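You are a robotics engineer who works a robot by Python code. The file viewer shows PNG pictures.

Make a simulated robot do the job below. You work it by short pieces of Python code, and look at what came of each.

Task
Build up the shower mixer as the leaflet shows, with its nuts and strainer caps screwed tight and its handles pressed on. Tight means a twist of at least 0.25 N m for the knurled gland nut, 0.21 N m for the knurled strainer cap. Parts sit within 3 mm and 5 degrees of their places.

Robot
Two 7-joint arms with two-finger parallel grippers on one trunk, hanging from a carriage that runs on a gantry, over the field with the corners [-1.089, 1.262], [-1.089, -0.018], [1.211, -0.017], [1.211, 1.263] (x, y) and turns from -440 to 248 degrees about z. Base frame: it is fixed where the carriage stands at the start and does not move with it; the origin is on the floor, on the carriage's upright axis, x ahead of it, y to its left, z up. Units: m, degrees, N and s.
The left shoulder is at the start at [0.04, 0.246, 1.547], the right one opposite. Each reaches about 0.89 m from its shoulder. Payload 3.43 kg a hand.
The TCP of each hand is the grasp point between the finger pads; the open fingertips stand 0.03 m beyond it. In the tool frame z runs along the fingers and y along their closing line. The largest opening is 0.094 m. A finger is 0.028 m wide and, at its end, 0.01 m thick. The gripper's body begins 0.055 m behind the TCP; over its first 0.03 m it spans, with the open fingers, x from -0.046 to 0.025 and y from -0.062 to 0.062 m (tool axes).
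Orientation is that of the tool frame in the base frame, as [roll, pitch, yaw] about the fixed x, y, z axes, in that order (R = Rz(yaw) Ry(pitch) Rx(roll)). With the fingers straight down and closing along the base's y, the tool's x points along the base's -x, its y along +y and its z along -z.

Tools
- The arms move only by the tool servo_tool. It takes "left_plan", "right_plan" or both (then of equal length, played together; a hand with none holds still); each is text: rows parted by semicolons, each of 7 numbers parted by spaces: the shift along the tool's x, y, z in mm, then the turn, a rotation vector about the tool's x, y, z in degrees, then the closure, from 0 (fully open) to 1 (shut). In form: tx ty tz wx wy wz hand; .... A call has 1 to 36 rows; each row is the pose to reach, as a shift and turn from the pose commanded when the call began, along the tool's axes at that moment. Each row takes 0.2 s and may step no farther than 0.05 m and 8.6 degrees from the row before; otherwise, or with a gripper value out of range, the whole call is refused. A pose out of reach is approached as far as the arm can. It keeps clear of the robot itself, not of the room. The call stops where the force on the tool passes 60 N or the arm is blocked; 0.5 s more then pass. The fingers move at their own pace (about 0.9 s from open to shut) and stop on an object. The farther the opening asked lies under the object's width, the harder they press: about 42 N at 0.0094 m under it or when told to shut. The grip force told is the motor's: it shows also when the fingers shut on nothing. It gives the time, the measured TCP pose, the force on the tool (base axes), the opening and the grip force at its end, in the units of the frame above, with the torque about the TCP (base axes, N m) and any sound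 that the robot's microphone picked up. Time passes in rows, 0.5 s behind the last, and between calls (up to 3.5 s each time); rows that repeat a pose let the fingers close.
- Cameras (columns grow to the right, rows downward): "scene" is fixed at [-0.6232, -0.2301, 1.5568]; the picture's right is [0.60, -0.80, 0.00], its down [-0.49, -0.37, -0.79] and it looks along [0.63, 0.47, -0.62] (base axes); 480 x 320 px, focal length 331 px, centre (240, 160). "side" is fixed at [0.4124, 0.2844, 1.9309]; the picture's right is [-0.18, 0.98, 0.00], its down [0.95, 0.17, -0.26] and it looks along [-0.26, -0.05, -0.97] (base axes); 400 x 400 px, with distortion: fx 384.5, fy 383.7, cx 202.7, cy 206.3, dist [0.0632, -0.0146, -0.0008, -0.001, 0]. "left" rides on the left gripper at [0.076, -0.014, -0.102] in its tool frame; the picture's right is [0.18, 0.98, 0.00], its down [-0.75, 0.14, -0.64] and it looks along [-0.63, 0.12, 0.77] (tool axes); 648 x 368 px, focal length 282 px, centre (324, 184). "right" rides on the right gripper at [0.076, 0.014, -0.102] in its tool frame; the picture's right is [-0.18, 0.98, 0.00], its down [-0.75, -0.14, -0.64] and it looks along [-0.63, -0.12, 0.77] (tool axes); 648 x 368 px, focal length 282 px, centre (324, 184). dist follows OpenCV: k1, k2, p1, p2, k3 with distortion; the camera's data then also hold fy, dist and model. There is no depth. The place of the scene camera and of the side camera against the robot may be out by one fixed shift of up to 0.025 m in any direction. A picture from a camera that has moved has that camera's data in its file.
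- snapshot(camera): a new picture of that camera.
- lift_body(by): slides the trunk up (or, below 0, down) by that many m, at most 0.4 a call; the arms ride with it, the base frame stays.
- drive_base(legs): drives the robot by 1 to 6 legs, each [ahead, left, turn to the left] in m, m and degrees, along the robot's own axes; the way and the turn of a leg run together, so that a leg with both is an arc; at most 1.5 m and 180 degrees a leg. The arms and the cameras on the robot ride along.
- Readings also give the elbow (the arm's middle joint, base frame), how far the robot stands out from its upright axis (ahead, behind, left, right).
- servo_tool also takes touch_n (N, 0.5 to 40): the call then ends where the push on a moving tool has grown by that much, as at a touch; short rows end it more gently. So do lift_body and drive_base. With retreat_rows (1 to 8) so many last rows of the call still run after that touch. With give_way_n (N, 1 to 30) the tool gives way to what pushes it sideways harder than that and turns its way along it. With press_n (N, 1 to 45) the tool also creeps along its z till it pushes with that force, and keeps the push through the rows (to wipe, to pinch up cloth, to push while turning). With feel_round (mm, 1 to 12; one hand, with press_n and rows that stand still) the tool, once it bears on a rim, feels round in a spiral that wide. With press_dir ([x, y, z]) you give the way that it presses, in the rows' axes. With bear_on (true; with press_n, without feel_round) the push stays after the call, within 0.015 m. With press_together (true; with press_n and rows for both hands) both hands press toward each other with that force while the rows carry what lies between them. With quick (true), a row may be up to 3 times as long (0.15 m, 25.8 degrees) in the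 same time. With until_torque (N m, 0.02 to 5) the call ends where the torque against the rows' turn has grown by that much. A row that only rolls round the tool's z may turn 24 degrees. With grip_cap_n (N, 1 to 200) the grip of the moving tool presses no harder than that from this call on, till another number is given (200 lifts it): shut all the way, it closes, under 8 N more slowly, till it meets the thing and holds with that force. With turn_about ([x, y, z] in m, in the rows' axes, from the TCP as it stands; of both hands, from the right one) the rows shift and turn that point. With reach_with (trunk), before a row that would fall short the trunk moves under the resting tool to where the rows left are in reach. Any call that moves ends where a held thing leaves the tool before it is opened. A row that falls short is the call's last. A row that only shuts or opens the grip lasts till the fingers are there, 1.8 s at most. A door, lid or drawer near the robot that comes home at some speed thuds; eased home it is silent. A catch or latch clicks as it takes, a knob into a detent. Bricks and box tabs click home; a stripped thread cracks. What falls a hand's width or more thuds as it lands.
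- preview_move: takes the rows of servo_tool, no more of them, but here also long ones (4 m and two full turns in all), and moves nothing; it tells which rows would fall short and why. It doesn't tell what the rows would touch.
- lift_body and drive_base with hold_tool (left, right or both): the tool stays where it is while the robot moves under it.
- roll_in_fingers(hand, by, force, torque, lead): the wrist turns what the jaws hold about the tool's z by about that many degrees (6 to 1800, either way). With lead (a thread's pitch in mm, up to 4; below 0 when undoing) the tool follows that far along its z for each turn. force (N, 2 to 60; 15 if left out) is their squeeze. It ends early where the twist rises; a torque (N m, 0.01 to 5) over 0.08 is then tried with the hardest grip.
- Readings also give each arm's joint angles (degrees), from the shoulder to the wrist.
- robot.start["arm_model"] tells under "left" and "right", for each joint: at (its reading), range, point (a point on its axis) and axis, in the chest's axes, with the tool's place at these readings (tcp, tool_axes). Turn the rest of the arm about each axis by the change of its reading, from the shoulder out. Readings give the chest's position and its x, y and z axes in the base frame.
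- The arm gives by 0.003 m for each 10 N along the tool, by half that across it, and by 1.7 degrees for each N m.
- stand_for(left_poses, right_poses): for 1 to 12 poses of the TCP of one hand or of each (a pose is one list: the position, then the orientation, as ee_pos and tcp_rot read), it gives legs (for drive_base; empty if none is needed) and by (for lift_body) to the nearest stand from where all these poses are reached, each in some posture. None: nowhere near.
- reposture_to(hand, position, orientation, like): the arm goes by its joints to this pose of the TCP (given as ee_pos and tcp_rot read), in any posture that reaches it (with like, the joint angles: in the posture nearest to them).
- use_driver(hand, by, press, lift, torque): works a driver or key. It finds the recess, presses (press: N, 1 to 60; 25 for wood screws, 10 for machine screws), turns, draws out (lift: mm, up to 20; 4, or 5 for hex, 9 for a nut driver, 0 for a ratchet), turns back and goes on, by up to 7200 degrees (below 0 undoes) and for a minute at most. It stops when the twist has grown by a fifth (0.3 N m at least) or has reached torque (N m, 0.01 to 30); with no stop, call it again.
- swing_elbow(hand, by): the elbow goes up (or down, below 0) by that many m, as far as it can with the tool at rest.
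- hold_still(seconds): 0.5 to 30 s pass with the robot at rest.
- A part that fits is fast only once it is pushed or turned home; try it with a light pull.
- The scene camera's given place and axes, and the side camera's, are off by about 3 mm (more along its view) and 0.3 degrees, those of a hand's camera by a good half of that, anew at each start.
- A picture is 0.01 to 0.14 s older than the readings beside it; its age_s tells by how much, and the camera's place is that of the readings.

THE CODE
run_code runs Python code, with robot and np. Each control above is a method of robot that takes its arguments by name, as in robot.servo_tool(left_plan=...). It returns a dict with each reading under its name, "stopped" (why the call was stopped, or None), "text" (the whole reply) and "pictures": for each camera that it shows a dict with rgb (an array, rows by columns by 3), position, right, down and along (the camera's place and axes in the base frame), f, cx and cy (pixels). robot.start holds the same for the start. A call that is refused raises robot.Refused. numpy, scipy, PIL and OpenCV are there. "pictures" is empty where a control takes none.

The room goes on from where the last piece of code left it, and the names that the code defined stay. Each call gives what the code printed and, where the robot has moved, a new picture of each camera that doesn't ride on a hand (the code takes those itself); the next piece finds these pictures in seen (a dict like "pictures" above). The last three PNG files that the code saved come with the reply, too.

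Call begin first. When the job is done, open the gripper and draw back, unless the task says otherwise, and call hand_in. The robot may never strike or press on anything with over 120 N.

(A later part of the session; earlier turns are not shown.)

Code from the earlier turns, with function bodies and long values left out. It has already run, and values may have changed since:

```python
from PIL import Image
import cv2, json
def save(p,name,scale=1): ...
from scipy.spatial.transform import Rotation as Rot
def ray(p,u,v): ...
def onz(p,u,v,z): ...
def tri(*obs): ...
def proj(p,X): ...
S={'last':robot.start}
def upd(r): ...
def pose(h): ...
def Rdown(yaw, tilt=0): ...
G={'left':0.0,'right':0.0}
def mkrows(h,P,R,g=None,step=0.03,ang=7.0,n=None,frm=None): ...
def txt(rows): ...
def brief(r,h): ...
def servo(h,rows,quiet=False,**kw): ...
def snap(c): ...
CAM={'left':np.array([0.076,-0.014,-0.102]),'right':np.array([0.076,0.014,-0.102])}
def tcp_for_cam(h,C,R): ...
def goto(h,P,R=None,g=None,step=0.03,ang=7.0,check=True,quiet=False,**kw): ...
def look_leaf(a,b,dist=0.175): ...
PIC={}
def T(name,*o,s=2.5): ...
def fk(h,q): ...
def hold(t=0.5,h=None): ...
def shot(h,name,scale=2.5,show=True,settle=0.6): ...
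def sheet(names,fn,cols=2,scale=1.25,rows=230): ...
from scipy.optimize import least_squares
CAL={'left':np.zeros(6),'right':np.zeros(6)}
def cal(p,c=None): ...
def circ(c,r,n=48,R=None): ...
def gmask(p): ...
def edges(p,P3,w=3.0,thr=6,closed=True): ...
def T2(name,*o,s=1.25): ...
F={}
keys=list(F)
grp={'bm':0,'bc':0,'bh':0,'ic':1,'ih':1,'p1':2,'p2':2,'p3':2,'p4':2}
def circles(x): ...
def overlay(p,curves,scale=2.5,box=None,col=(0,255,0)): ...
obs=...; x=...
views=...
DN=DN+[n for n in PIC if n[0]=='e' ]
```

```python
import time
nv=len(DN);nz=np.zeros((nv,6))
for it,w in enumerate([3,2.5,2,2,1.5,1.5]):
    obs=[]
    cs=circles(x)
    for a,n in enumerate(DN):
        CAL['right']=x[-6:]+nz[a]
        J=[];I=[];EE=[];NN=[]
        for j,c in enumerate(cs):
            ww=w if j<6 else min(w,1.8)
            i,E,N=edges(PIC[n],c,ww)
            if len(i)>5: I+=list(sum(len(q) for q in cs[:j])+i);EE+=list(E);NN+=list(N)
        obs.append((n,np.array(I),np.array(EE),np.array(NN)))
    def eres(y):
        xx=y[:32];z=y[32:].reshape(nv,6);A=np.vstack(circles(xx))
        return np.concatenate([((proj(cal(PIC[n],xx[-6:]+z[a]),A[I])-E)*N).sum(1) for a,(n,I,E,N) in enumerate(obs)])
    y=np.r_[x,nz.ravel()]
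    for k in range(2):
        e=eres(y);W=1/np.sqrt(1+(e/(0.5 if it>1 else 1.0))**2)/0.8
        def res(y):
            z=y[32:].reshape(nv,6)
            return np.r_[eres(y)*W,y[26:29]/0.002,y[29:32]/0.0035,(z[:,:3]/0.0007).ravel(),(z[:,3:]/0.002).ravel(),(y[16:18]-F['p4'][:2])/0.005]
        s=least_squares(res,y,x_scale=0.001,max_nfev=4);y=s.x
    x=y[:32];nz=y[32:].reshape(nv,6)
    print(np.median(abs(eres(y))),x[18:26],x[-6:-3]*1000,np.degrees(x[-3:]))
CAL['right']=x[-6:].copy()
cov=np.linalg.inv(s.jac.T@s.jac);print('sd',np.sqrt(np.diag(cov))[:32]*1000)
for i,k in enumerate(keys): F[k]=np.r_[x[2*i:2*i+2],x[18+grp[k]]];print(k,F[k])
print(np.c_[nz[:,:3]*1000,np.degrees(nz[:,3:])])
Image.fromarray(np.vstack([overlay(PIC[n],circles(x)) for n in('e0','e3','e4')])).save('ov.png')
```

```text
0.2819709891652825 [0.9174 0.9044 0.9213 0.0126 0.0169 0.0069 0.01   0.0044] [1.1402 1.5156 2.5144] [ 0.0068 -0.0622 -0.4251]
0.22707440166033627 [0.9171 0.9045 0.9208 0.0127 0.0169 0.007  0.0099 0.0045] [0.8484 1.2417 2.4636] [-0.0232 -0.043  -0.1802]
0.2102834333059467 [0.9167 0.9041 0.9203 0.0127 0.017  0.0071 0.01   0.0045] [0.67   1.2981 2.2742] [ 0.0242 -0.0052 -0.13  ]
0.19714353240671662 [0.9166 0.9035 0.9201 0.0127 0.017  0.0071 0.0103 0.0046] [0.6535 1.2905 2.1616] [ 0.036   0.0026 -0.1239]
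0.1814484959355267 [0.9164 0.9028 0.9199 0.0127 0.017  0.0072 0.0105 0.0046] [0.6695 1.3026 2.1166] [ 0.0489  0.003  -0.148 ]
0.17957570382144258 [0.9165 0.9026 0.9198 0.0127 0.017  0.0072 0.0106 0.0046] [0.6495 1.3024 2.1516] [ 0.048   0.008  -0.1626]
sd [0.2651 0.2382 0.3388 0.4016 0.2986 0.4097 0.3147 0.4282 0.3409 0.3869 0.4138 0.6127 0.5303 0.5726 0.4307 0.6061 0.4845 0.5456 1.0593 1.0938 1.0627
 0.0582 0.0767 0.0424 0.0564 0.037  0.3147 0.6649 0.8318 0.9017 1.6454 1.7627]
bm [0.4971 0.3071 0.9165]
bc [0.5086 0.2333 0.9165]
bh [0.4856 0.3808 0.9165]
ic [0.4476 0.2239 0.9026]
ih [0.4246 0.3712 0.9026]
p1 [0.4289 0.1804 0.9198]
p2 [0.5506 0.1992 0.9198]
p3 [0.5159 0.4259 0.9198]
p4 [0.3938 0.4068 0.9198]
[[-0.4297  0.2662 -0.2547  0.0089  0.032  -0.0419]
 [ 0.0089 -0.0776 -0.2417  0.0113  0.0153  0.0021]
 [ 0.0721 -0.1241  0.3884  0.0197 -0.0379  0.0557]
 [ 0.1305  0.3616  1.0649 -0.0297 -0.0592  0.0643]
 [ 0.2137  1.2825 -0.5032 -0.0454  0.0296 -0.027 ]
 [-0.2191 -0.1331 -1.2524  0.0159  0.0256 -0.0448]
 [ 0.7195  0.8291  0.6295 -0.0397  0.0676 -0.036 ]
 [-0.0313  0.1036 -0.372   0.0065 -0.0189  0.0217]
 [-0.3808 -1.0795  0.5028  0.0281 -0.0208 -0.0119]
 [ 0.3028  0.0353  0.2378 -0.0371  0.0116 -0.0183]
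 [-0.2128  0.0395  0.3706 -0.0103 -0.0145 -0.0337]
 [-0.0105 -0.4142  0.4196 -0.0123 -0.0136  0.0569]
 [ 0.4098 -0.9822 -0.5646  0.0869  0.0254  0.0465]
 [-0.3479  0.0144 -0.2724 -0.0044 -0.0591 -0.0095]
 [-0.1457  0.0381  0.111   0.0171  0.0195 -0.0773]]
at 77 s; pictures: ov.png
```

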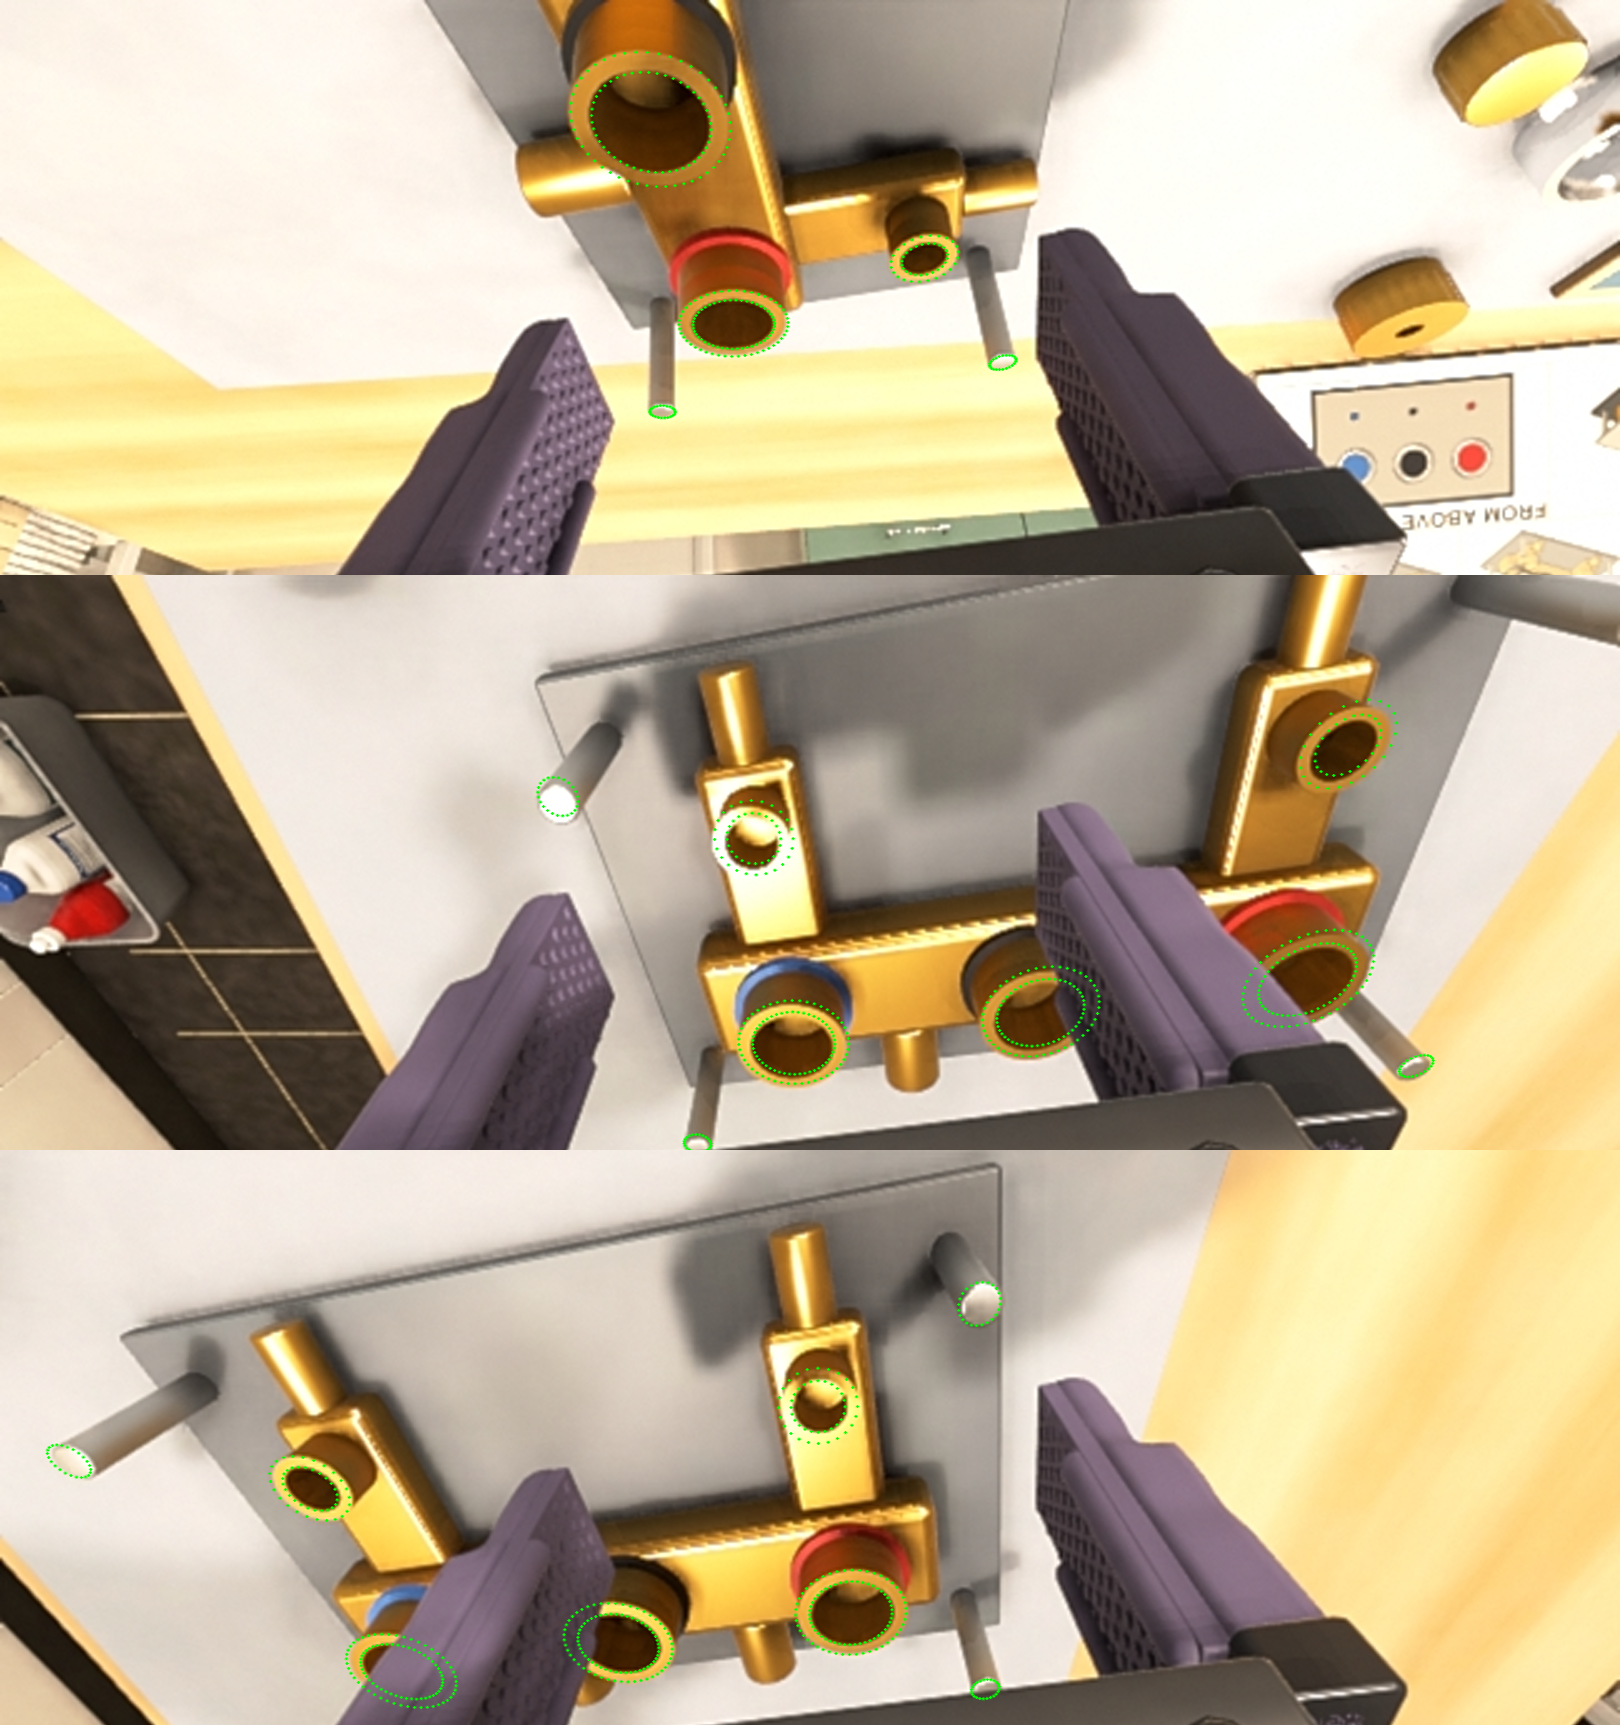

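```python
EST={}
def rd(r,h): return np.array(r[h+'_ee_pos'],float),Rot.from_euler('xyz',r[h+'_tcp_rot'],degrees=True)
def reset(h):
    P,R=rd(S['last'],h);EST[h]=dict(P=P,R=R,vp=0.9e-3**2,vr=0.2**2)
def fuse(h,P,R,sp=0.9e-3,sr=0.2):
    e=EST[h];k=e['vp']/(e['vp']+sp**2);d=P-e['P'];w=(R*e['R'].inv()).as_rotvec(degrees=True)
    if np.linalg.norm(d)>0.0045 or np.linalg.norm(w)>1.3:
        EST[h]=dict(P=P,R=R,vp=sp**2,vr=sr**2);print('  [reset',h,d*1000,w,']');return
    e['P']=e['P']+k*d;e['vp']*=1-k
    k=e['vr']/(e['vr']+sr**2);e['R']=Rot.from_rotvec(k*w,degrees=True)*e['R'];e['vr']*=1-k
def pose(h): return EST[h]['P'].copy(),EST[h]['R']
def sound(r):
    for l in r['text'].split('\n'):
        k=l.split(':')[0]
        if k not in KNOWN: print('   >>',l)
KNOWN=set(l.split(':')[0] for l in robot.start['text'].split('\n'))|{"left joints allow a turn about the tool's z of","right joints allow a turn about the tool's z of"}
def servo(h,rows,quiet=False,**kw):
    r=upd(robot.servo_tool(**{h+'_plan':txt(rows)},**kw)); G[h]=rows[-1][6]
    if r['stopped'] or any(k in kw for k in('press_n','give_way_n','turn_about','reach_with')): reset(h)
    else:
        e=EST[h];d=np.array(rows[-1][:3])/1000;w=np.array(rows[-1][3:6])
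        e['P']=e['P']+e['R'].apply(d);e['R']=e['R']*Rot.from_rotvec(w,degrees=True)
        e['vp']+=(0.1e-3)**2+(np.linalg.norm(d)*0.003)**2;e['vr']+=0.03**2+(np.linalg.norm(w)*0.002)**2
        if np.linalg.norm(d)>2e-4 or np.linalg.norm(w)>0.1: fuse(h,*rd(r,h))
    if not quiet or r['stopped']: brief(r,h)
    sound(r)
    return r
def drive(dx=0,dy=0,turn=0,**kw):
    # world-frame shift, straight leg then turn
    hd=np.radians(S['last']['robot x, y, heading'][2]);c,s=np.cos(hd),np.sin(hd)
    legs=[]
    if dx or dy: legs.append([c*dx+s*dy,-s*dx+c*dy,0])
    if turn: legs.append([0,0,turn])
    r=upd(robot.drive_base(legs=legs,**kw));reset('left');reset('right');sound(r)
    print('base',r['robot x, y, heading'],r['stopped'],r['left_ee_pos'],r['right_ee_pos']);return r
def lift(by,**kw):
    r=upd(robot.lift_body(by=by,**kw));reset('left');reset('right');sound(r);print('chest',r['chest position'],r['stopped'],r['left_ee_pos'],r['right_ee_pos']);return r
reset('left');reset('right')
goto('left',[-0.33,0.25,1.17],Rdown(90))
goto('right',[0.33,0.28,1.13],Rdown(45))
lift(-0.08)
P0,R0=pose('right');D=[]
for i,d in enumerate([[5,0,0],[0,5,0],[-5,0,0],[0,-5,0],[0,0,5],[0,0,0],[1,0,0],[0,1,0],[0,0,0]]):
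    prev=np.zeros(3) if i==0 else cur;cur=np.array(d,float)
    r=servo('right',[list(cur-prev)+[0,0,0,0]]*2,quiet=True)
    p=snap('right');Pm,Rm=rd(r,'right')
    D.append(np.r_[R0.inv().apply(Pm-P0)*1000-cur,R0.inv().apply(p['position']-P0)*1000-cur-CAM['right']*1000,(R0.inv()*Rm).as_rotvec(degrees=True)])
D=np.array(D);print(D.round(2));print(D.std(0))
```

```text
left t 78.0 pos [-0.3316, 0.2486, 1.1712] rot [179.8, -0.2, -89.9] F [0.5, 0.4, 0.3] M [0.0, -0.03, 0.01] gap 0.0937 gf 0.1 stop None
right t 80.3 pos [0.3304, 0.2817, 1.1309] rot [179.8, 0.1, -135.0] F [0.3, -0.9, -0.2] M [-0.02, 0.02, -0.01] gap 0.0939 gf 0.0 stop None
chest [0.0004, 0.0008, 1.5421] None [-0.3321, 0.2485, 1.0908] [0.3289, 0.2813, 1.0505]
[[-1.75 -1.27 -0.3  -0.92  0.36 -0.41  0.    0.    0.  ]
 [-1.28 -0.76  1.41 -0.73  0.03 -0.8  -0.    0.1   0.3 ]
 [-1.29 -1.2  -0.12 -0.6  -1.97 -0.94 -0.    0.1   0.3 ]
 [-1.06 -1.15  0.58 -0.66 -0.66  0.96 -0.   -0.    0.1 ]
 [-2.77 -1.5   0.49 -1.09  0.55 -0.52 -0.   -0.1   0.2 ]
 [-1.2  -2.76  0.09 -0.87 -0.78  0.48 -0.   -0.1   0.2 ]
 [-1.21 -0.5   0.8  -0.31 -0.49  0.38 -0.   -0.1   0.2 ]
 [-0.78 -0.65  0.8  -1.86  0.06  0.68 -0.   -0.1   0.2 ]
 [-0.   -1.13  0.1  -0.3   0.07  0.58 -0.   -0.1   0.2 ]]
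[0.6971 0.6252 0.5076 0.4434 0.7247 0.6695 0.0003 0.0816 0.0876]
at 87 s; pictures: scene, side
```

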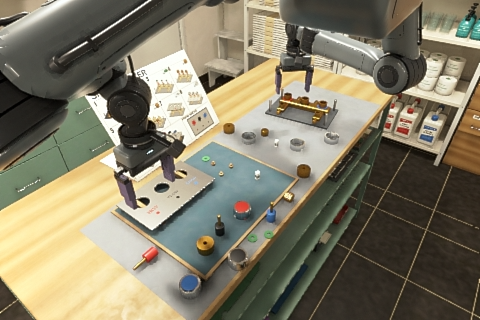

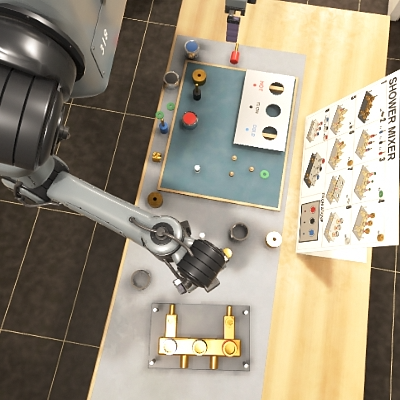

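```python
MOUNT={}
def mount(h):
    ps=[p for p in PIC.values() if p['hand']==h and 'fixed' not in p]
    t=np.median([p['tcp'][1].inv().apply(p['position']-p['tcp'][0]) for p in ps],0)
    Rm=Rot.from_matrix(np.array([(p['tcp'][1].inv()*Rot.from_matrix(np.stack([p['right'],p['down'],p['along']],1))).as_matrix() for p in ps])).mean()
    print(h,t,Rm.as_matrix().T);MOUNT[h]=(CAM[h],Rm)
mount('right');mount('left')
def shot(h,name,scale=2.5,show=True,settle=0.5):
    if settle: hold(settle)
    p=snap(h);t,Rm=MOUNT[h]
    Rt=Rot.from_matrix(np.stack([p['right'],p['down'],p['along']],1))*Rm.inv()
    fuse(h,p['position']-pose(h)[1].apply(t),Rt,sp=0.8e-3)
    P,R=pose(h);p['raw']=p['position'].copy();p['position']=P+R.apply(t);p['right'],p['down'],p['along']=(R*Rm).as_matrix().T
    p['tcp']=(P,R);p['hand']=h;p['fixed']=True;p['gap']=S['last'][h+'_finger_gap'];PIC[name]=p
    if show: save(p['rgb'][:230],name+'.png',scale)
    return p
def grip(h,g,n=2,**kw): return servo(h,[[0,0,0,0,0,0,g]]*n,**kw)
def gfor(w): return float(np.clip(1-w/0.094,0,1))
def rel(h,d,g=None,step=0.03,**kw):
    P,R=pose(h);return goto(h,P+np.array(d,float),R,g=g,step=step,check=False,**kw)
goto('right',[0.32,0.27,0.91],Rdown(45),g=0.0)
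p=shot('right','f0',show=False)
q=cal(p);P,R=p['tcp']
for nm,(u,v),yy in [('Ltip a',(567,319),-0.047),('Ltip b',(613,420),-0.047),('Rtip a',(1040,236),0.047),('Rtip b',(1036,357),0.047)]:
    o,d=ray(q,u/2.5,v/2.5);o=R.inv().apply(o-P);d=R.inv().apply(d);print(nm,(o+d*(yy-o[1])/d[1])*1000)
grip('right',1.0)
shot('right','f1')
r=rel('right',[0,0,-0.03],step=0.001,touch_n=3)
hold(0.5,'right')
```

```text
right [ 0.0766  0.0143 -0.1022] [[-0.1841  0.9829  0.0001]
 [-0.7538 -0.1411 -0.6418]
 [-0.6308 -0.1183  0.7668]]
left [ 0.0779 -0.0137 -0.1025] [[ 0.184   0.9829 -0.0006]
 [-0.7551  0.141  -0.6402]
 [-0.6292  0.1183  0.7682]]
right t 88.7 pos [0.3204, 0.2688, 0.9087] rot [179.8, -0.2, -135.0] F [0.3, -0.2, -0.6] M [0.0, 0.02, 0.03] gap 0.0939 gf 0.1 stop None
Ltip a [ 14.2517 -47.      26.3103]
Ltip b [-11.6678 -47.      26.4089]
Rtip a [13.9236 47.     27.7371]
Rtip b [-13.4838  47.      28.5266]
right t 90.7 pos [0.3209, 0.2685, 0.9106] rot [179.8, -0.1, -135.0] F [0.1, 0.1, 0.7] M [0.01, -0.02, 0.0] gap 0.0004 gf 32.7 stop None
   >> left_mean force: [0.13, -0.02, 0.05]
   >> right_mean force: [-0.17, -0.09, 0.14]
right t 96.3 pos [0.3203, 0.2697, 0.8898] rot [179.8, -0.1, -135.0] F [-0.9, -0.3, 0.6] M [-0.01, -0.01, 0.02] gap 0.0004 gf 32.5 stop stopped in row 23 (right hand): the force on the tool changed by as much as was asked; the commanded pose now lies on the row's line, as far along as the tool got
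   >> stopped in row 23 (right hand): the force on the tool changed by as much as was asked; the commanded pose now lies on the row's line, as far along as the tool got
right t 96.8 pos [0.3204, 0.2699, 0.8898] rot [179.8, -0.1, -135.0] F [-0.5, 0.2, -0.5] M [0.01, 0.0, -0.01] gap 0.0004 gf 32.5 stop None
at 97 s; pictures: scene, side, f1.png
```

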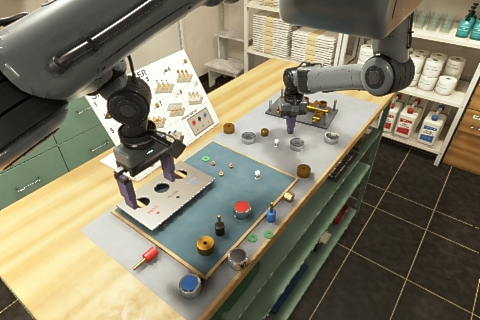

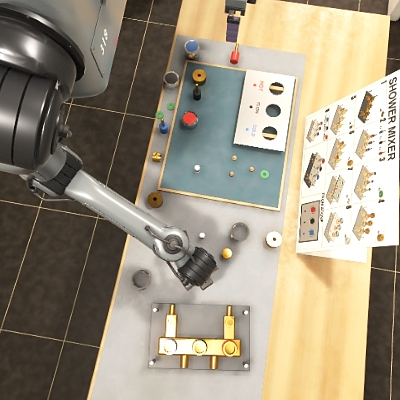

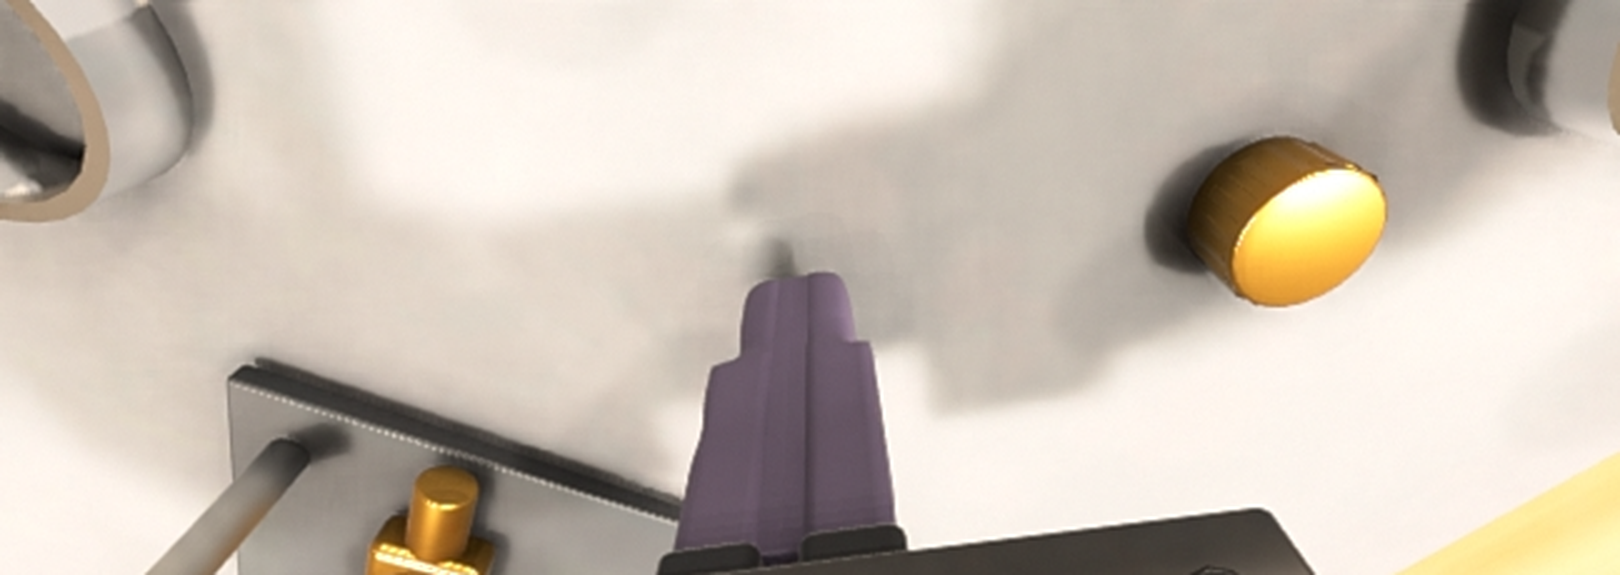

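```python
KNOWN|={'left_mean force','right_mean force'}
ZT=0.860
rel('right',[0,0,0.02],g=1.0,quiet=True)
goto('right',[0.25,0.2,1.02],Rdown(90),g=0.0)
drive(dx=-0.28)
goto('right',[-0.092,0.10,0.99],Rdown(90))
shot('right','g0')
goto('right',[-0.092,0.09,0.98],Rdown(30))
shot('right','g1');print(S['last']['right_joint angles'])
```

```text
right t 99.2 pos [0.2501, 0.2008, 1.0216] rot [180.0, -0.2, -90.1] F [0.1, 0.8, 0.3] M [0.0, 0.01, 0.0] gap 0.0935 gf 0.2 stop None
base [-0.2792, -0.0033, 92.0] None [-0.6092, 0.2494, 1.0897] [-0.03, 0.2011, 1.0213]
right t 102.8 pos [-0.0914, 0.0998, 0.9897] rot [-179.9, -0.2, -90.1] F [-0.5, -0.2, 0.6] M [0.02, 0.0, -0.01] gap 0.0935 gf 0.1 stop None
right t 105.5 pos [-0.0907, 0.0903, 0.98] rot [179.9, 0.1, -150.0] F [-0.8, 0.4, 0.2] M [-0.03, -0.05, 0.0] gap 0.0935 gf 0.1 stop None
[-55.0, 8.7, -21.5, 124.3, 33.2, -66.4, 50.4]
at 106 s; pictures: scene, side, g0.png, g1.png
```

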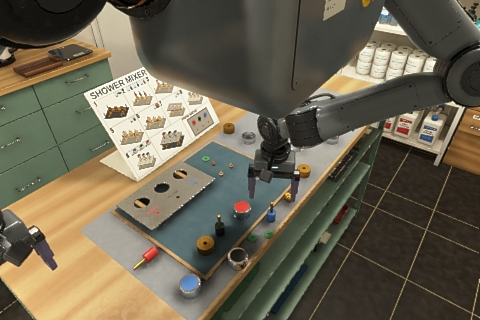

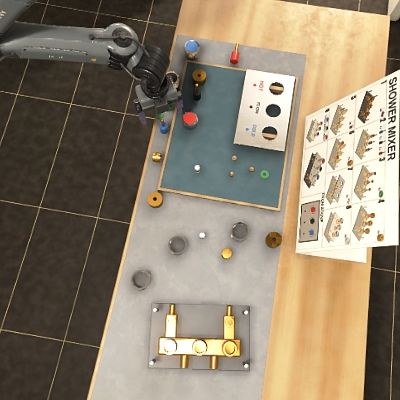

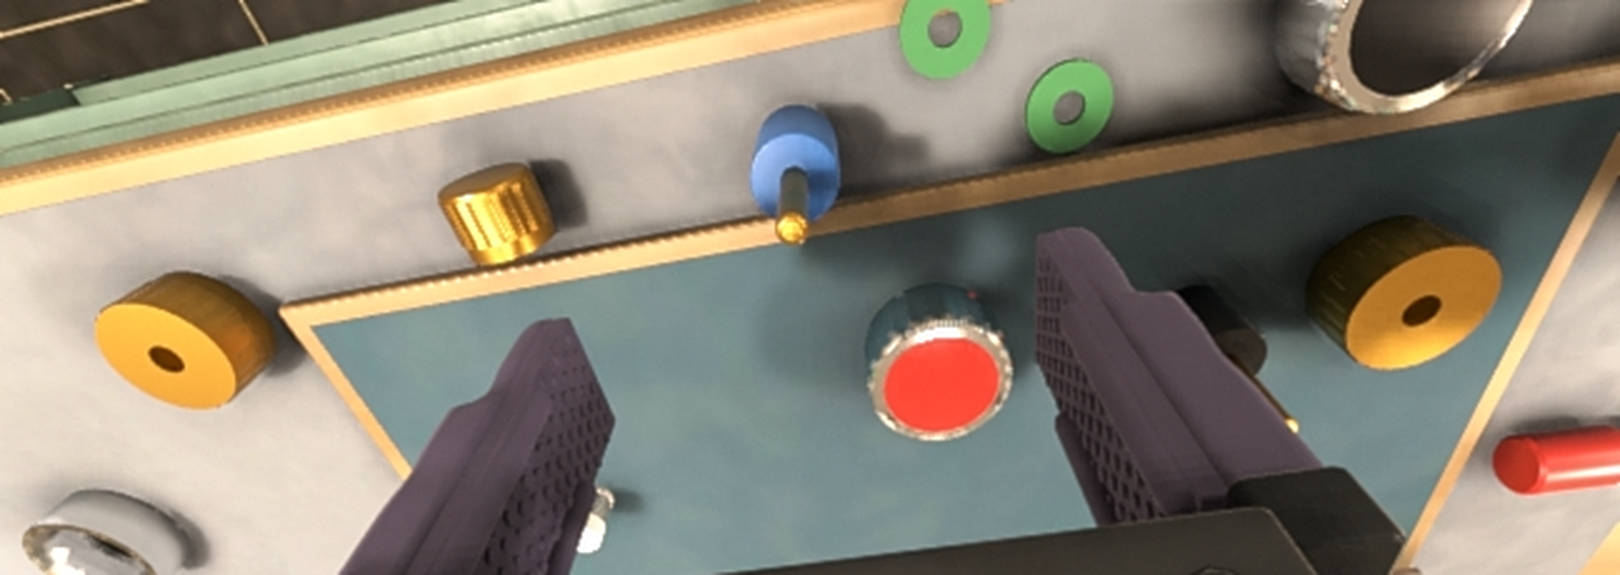

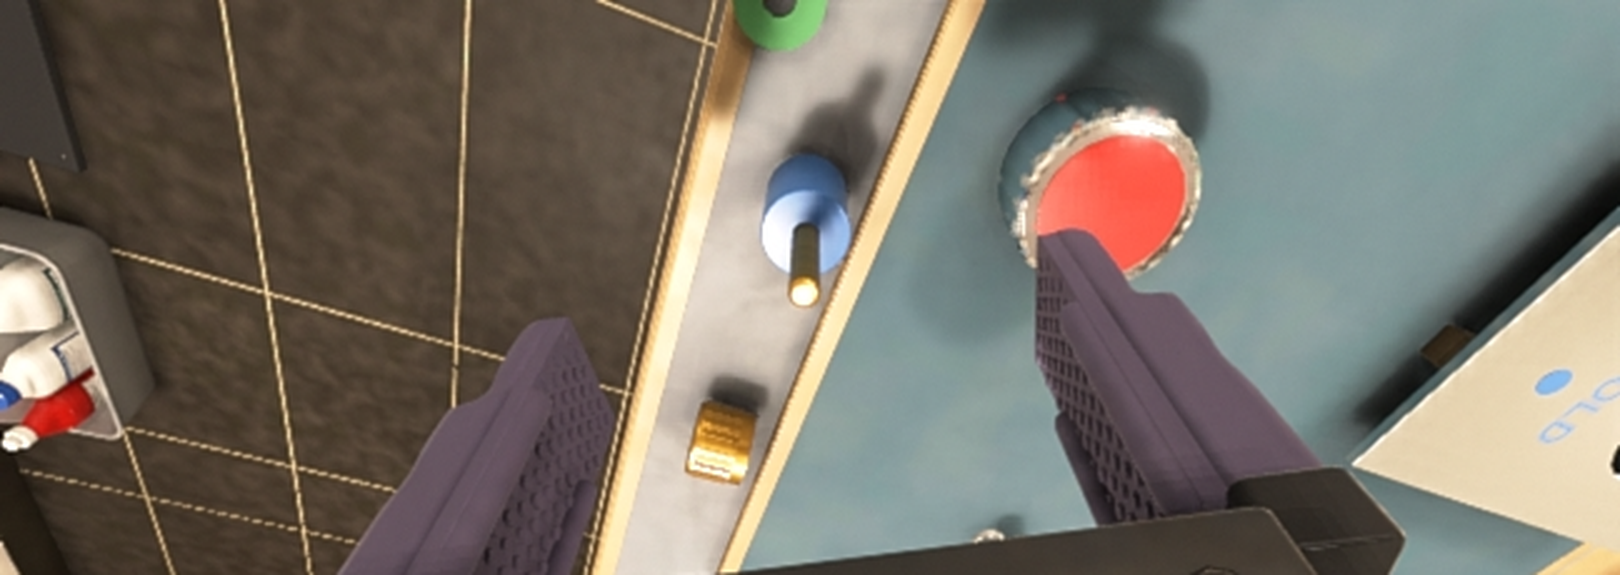

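```python
def cylcurves(c,r,h,cam,R=None,top=True,bot=True,sil=True,n=40):
    # c: centre of the bottom, axis R*z
    R=Rot.identity() if R is None else R
    v=R.inv().apply(cam-c);a0=np.arctan2(v[1],v[0]);D=np.hypot(v[0],v[1]);b=np.arccos(min(1,r/max(D,1e-6)))
    out=[];f=lambda a,z:c+R.apply(np.stack([r*np.cos(a),r*np.sin(a),z+0*a],1))
    full=np.linspace(0,2*np.pi,n,endpoint=False);arc=a0+np.linspace(-b,b,n//2)*0.95
    if top: out.append((f(full,h),True) if v[2]>h else (f(arc,h),False))
    if bot: out.append((f(full,0),True) if v[2]<0 else (f(arc,0),False))
    if sil:
        zz=np.linspace(0.1*h,0.9*h,10)
        for s in(-1,1): out.append((f(np.full(10,a0+s*b),zz),False))
    return out
def fit(model,p0,free,names,ws=(5,3,2,1.5),show='fit.png',prior=None,thr=6,scale=4,pad=25,verbose=True):
    par=dict(p0);ps=[PIC[n] for n in names];Q=[cal(p) for p in ps]
    for w in ws:
        obs=[]
        for a,p in enumerate(ps):
            for j,(c,cl) in enumerate(model(par,Q[a]['position'])):
                i,E,N=edges(p,c,w,thr=thr,closed=cl)
                if len(i): obs.append((a,j,i,E,N))
        def res(y):
            pp=dict(par);pp.update(zip(free,y));M=[model(pp,q['position']) for q in Q]
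            return np.concatenate([((proj(Q[a],M[a][j][0][i])-E)*N).sum(1) for a,j,i,E,N in obs]+[[(pp[k]-p0[k])/(prior or {}).get(k,0.02)] for k in free])
        s=least_squares(res,[par[k] for k in free],loss='cauchy',f_scale=max(0.4,w/4),x_scale=0.001);par.update(zip(free,s.x))
    par['_med']=float(np.median(abs(s.fun)));par['_n']=len(s.fun)
    if verbose: print({k:round(float(v),4) for k,v in par.items()})
    if show:
        ims=[]
        for p,q in zip(ps,Q):
            cs=[c for c,_ in model(par,q['position'])];uv=proj(q,np.vstack(cs));c=(uv.min(0)+uv.max(0))/2;hs=max((uv.max(0)-uv.min(0)).max()/2+pad,45)
            sc_=440/(2*hs);M=np.array([[sc_,0,-(c[0]-0.5-hs)*sc_],[0,sc_,-(c[1]-0.5-hs)*sc_]])
            im=cv2.warpAffine(p['rgb'],M,(440,440),flags=cv2.INTER_CUBIC)
            for u,v in (uv-c+hs)*sc_: cv2.circle(im,(int(u*16),int(v*16)),16,(255,0,255),-1,cv2.LINE_AA,4)
            ims.append(im)
        Image.fromarray(np.hstack(ims[:4])).save(show)
    return par
def parR(q): return Rot.from_rotvec([q.get('ax',0),q.get('ay',0),0])
def m_cart(q,cam):
    c=np.array([q['x'],q['y'],q['z']]);R=parR(q)
    return cylcurves(c,q['r'],q['h'],cam,R)+cylcurves(c+R.apply([0,0,q['h']]),q['rs'],q['hs'],cam,R,n=20)
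q=fit(m_cart,dict(x=-0.092,y=0.088,z=ZT,r=0.012,h=0.03,rs=0.004,hs=0.035),['x','y','r','h','rs','hs'],['g0','g1','a4','a5'])
```

```text
{'x': -0.0897, 'y': 0.0899, 'z': 0.86, 'r': 0.0121, 'h': 0.0327, 'rs': 0.0037, 'hs': 0.0321, '_med': 0.3955, '_n': 454.0}
at 106 s; pictures: fit.png
```

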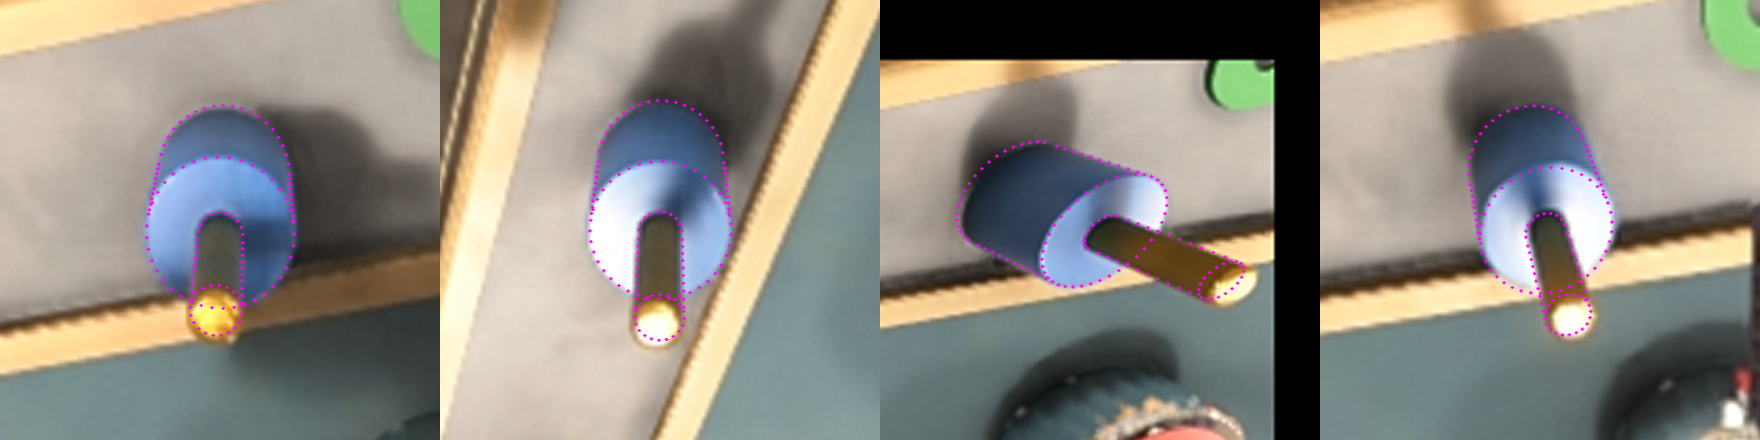

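```python
CART=dict(z=ZT,r=0.012,h=0.0325,rs=0.0039,hs=0.034)
YAW=60
goto('right',[q['x'],q['y'],0.965],Rdown(YAW),g=gfor(0.04));grip('right',gfor(0.04),quiet=True)
shot('right','g2',show=False)
q=fit(m_cart,dict(CART,x=q['x'],y=q['y']),['x','y'],['g2'],show=None)
goto('right',[q['x'],q['y'],0.9285],Rdown(YAW),step=0.01)
shot('right','g3',show=False)
q=fit(m_cart,dict(CART,x=q['x'],y=q['y']),['x','y'],['g2','g3'])
print(pose('right')[0])
```

```text
right t 107.5 pos [-0.09, 0.0907, 0.9645] rot [-180.0, 0.0, -120.0] F [0.1, 0.6, 0.0] M [0.0, 0.05, 0.01] gap 0.0398 gf 0.0 stop None
{'z': 0.86, 'r': 0.012, 'h': 0.0325, 'rs': 0.0039, 'hs': 0.034, 'x': -0.0893, 'y': 0.0883, '_med': 0.3078, '_n': 123.0}
right t 109.7 pos [-0.0903, 0.0888, 0.9281] rot [-179.9, 0.1, -120.1] F [0.1, 0.0, -0.8] M [0.01, -0.04, 0.0] gap 0.0398 gf 0.0 stop None
{'z': 0.86, 'r': 0.012, 'h': 0.0325, 'rs': 0.0039, 'hs': 0.034, 'x': -0.0895, 'y': 0.0884, '_med': 0.3415, '_n': 248.0}
[-0.0897  0.0886  0.9287]
at 110 s; pictures: scene, side, fit.png
```

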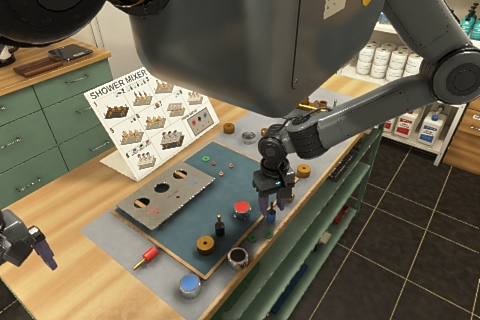

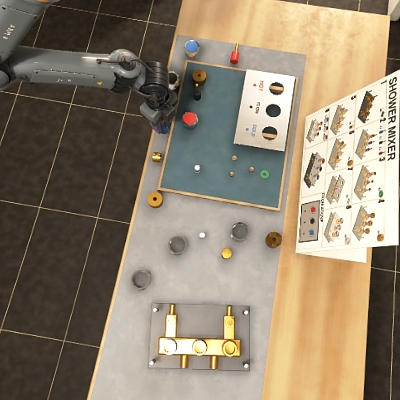

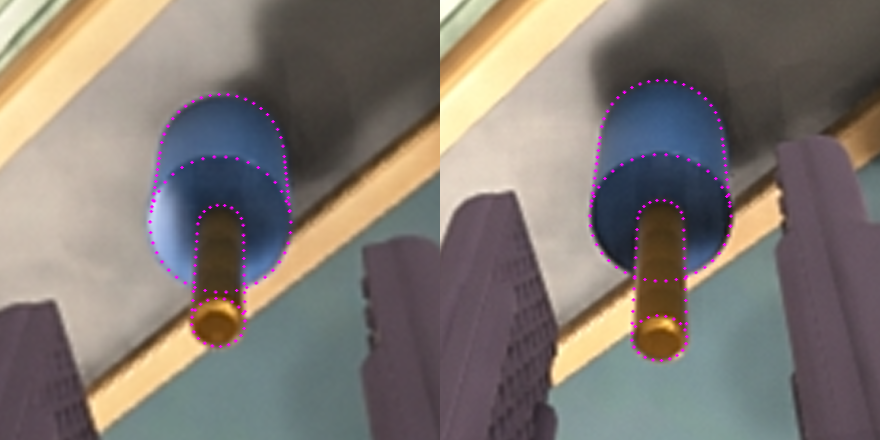

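```python
grip('right',1.0,grip_cap_n=25)
rel('right',[0,0,0.09])
p=shot('right','g4',show=False)
P,R=pose('right')
q=fit(m_cart,dict(CART,x=P[0],y=P[1],z=P[2]-0.0687),['x','y'],['g4'],ws=(3,2,1.5))
print(R.inv().apply(np.array([q['x'],q['y'],q['z']])-P)*1000)
```

```text
right t 112.1 pos [-0.0904, 0.089, 0.928] rot [-179.9, 0.1, -120.1] F [0.4, 0.4, -0.3] M [0.02, -0.01, -0.02] gap 0.0067 gf 35.3 stop None
right t 113.5 pos [-0.0899, 0.0893, 1.0187] rot [-179.9, 0.1, -120.1] F [-0.5, -0.3, 0.0] M [-0.03, 0.03, -0.02] gap 0.0068 gf 34.7 stop None
{'z': 0.9501, 'r': 0.012, 'h': 0.0325, 'rs': 0.0039, 'hs': 0.034, 'x': -0.0894, 'y': 0.0889, '_med': 0.2163, '_n': 35.0}
[-0.3569 -0.5637 68.7004]
at 114 s; pictures: scene, side, fit.png
```

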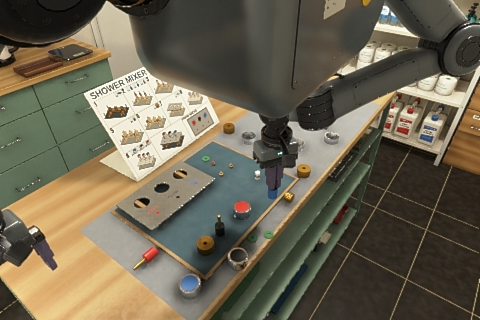

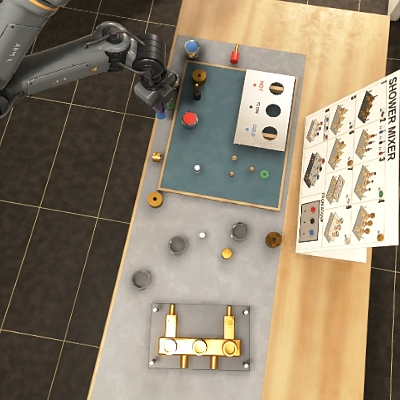

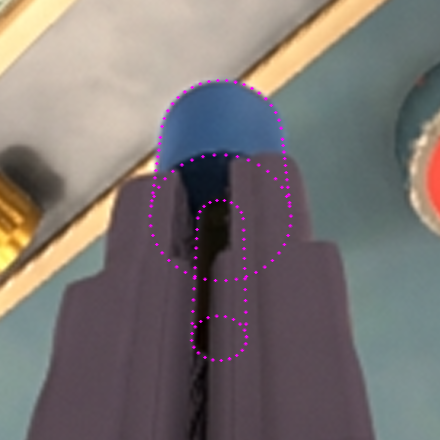

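```python
BYAW=np.degrees(np.arctan2(F['bh'][1]-F['bc'][1],F['bh'][0]-F['bc'][0]))-90;print('body yaw',BYAW)
def m_body(keys_):
    def m(q,cam):
        d=np.array([q['dx'],q['dy'],q.get('dz',0)]);out=[]
        for k in keys_:
            rr={'b':[0.0127,0.017],'i':[0.0072,0.0106],'p':[0.0046]}[k[0]]
            for r in rr: out.append((circ(F[k]+d,r,48 if k[0]=='b' else 24),True))
        return out
    return m
def mask_held(p,pts):
    gmask(p);uv=proj(cal(p),np.vstack(pts));m=p['mask'].astype(np.uint8)
    mm=np.zeros_like(m);cv2.fillConvexPoly(mm,cv2.convexHull(uv.astype(np.float32)).astype(np.int32),1)
    p['mask']=(m|cv2.dilate(mm,np.ones((7,7),np.uint8)))>0
goto('right',[0.0,0.2,1.05],Rdown(60))
drive(dx=0.40)
YAW=BYAW+20
goto('right',[*F['bc'][:2],0.9165+0.0687+0.03],Rdown(YAW))
p=shot('right','g5')
print(S['last']['right_joint angles'])
def align_cart(name,key,keys_,zoff=0.0687):
    p=PIC[name];P,R=p['tcp'];b=P+R.apply([0,0,zoff])
    qc=fit(m_cart,dict(CART,x=b[0],y=b[1],z=b[2]),['x','y'],[name],ws=(3,2,1.5),show='fit1.png')
    c=np.array([qc['x'],qc['y'],qc['z']]);mask_held(p,[circ(c,0.012),circ(c+[0,0,0.0325],0.012)])
    qb=fit(m_body(keys_),dict(dx=0,dy=0),['dx','dy'],[name],ws=(3,2,1.5),show='fit2.png')
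    d=F[key][:2]+[qb['dx'],qb['dy']]-c[:2];print('in hand',R.inv().apply(c-P)*1000,'need',d*1000);return d
d=align_cart('g5','bc',['bc','bm','ic'])
```

```text
body yaw 8.844765177032855
right t 115.5 pos [-0.0016, 0.2006, 1.0509] rot [-180.0, -0.2, -120.0] F [-0.2, 0.3, -0.6] M [0.02, 0.0, 0.01] gap 0.0068 gf 34.9 stop None
base [0.1199, -0.0022, 91.4] None [-0.2093, 0.2513, 1.0922] [0.3995, 0.1999, 1.0497]
right t 119.9 pos [0.5103, 0.232, 1.0155] rot [-179.8, 0.2, -151.1] F [1.4, 0.8, -0.6] M [-0.02, 0.01, -0.03] gap 0.0068 gf 34.9 stop None
[-24.1, -11.7, 26.7, 118.2, 27.0, -91.7, 6.8]
{'z': 0.947, 'r': 0.012, 'h': 0.0325, 'rs': 0.0039, 'hs': 0.034, 'x': 0.5094, 'y': 0.2323, '_med': 0.2401, '_n': 33.0}
{'dx': 0.0004, 'dy': 0.0005, '_med': 0.1728, '_n': 148.0}
in hand [-0.167  -0.2114 68.701 ] need [-0.4495  1.5824]
at 120 s; pictures: scene, side, g5.png, fit1.png, fit2.png
```

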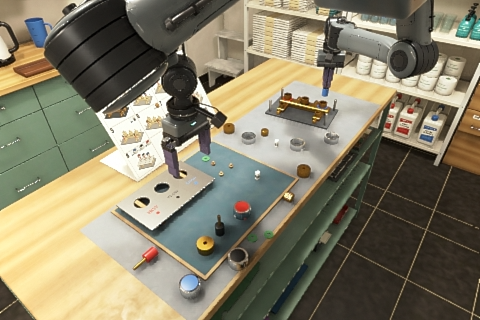

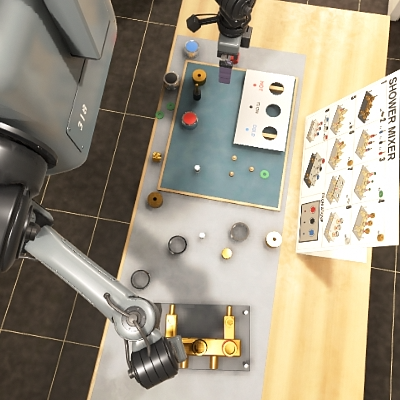

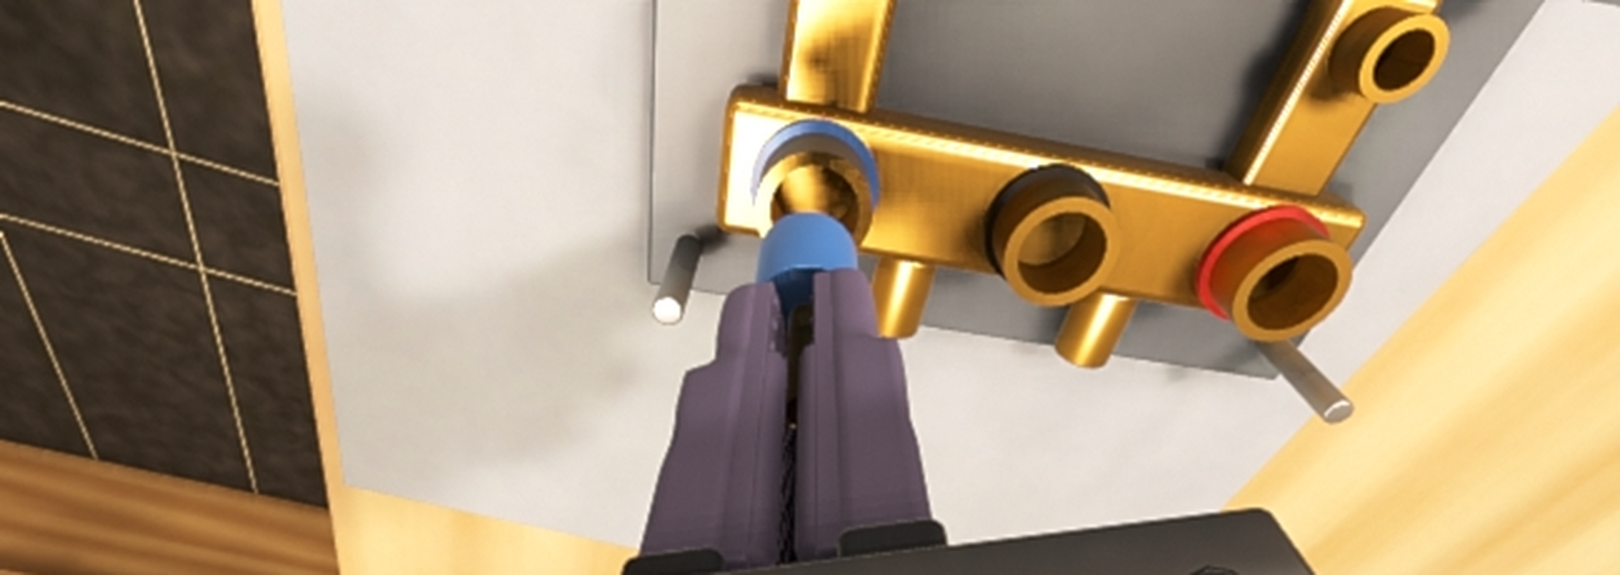

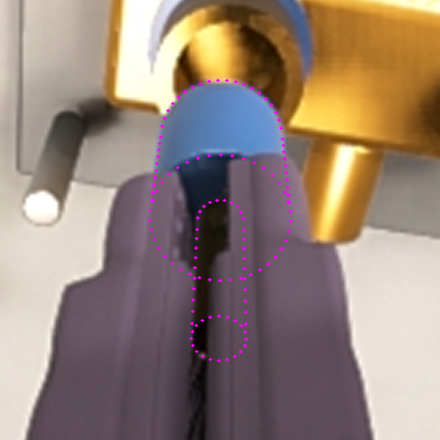

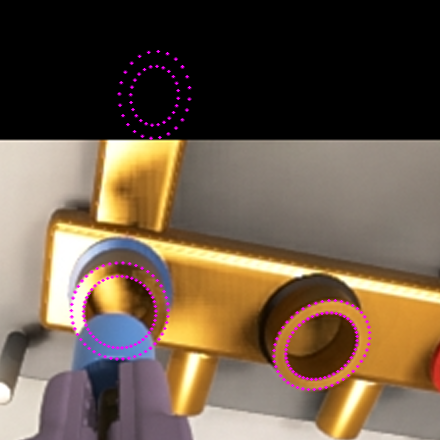

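```python
rel('right',[*d,-0.024],step=0.01)
shot('right','g6',show=False)
d=align_cart('g6','bc',['bc','bm','bh','p2'])
rel('right',[*d,0],quiet=True)
r=rel('right',[0,0,-0.04],step=0.002,touch_n=4)
print('bottom z',pose('right')[0][2]-0.0687)
shot('right','g7');
```

```text
right t 121.7 pos [0.5085, 0.2346, 0.9916] rot [-179.8, 0.3, -151.1] F [0.2, 0.0, -0.6] M [0.0, -0.01, 0.02] gap 0.0068 gf 35.1 stop None
{'z': 0.9228, 'r': 0.012, 'h': 0.0325, 'rs': 0.0039, 'hs': 0.034, 'x': 0.5087, 'y': 0.2338, '_med': 0.2918, '_n': 32.0}
{'dx': 0.001, 'dy': 0.0008, '_med': 0.2177, '_n': 243.0}
in hand [-0.0764 -0.3442 68.7013] need [0.8924 0.3724]
right t 125.1 pos [0.5087, 0.2352, 0.9875] rot [-179.7, 0.2, -151.1] F [-0.1, 0.1, 0.2] M [-0.04, 0.02, -0.03] gap 0.0067 gf 34.2 stop stopped in row 4 (right hand): the force on the tool changed by as much as was asked; the commanded pose now lies on the row's line, as far along as the tool got
   >> stopped in row 4 (right hand): the force on the tool changed by as much as was asked; the commanded pose now lies on the row's line, as far along as the tool got
bottom z 0.9188000000000001
at 126 s; pictures: scene, side, fit1.png, fit2.png, g7.png
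```

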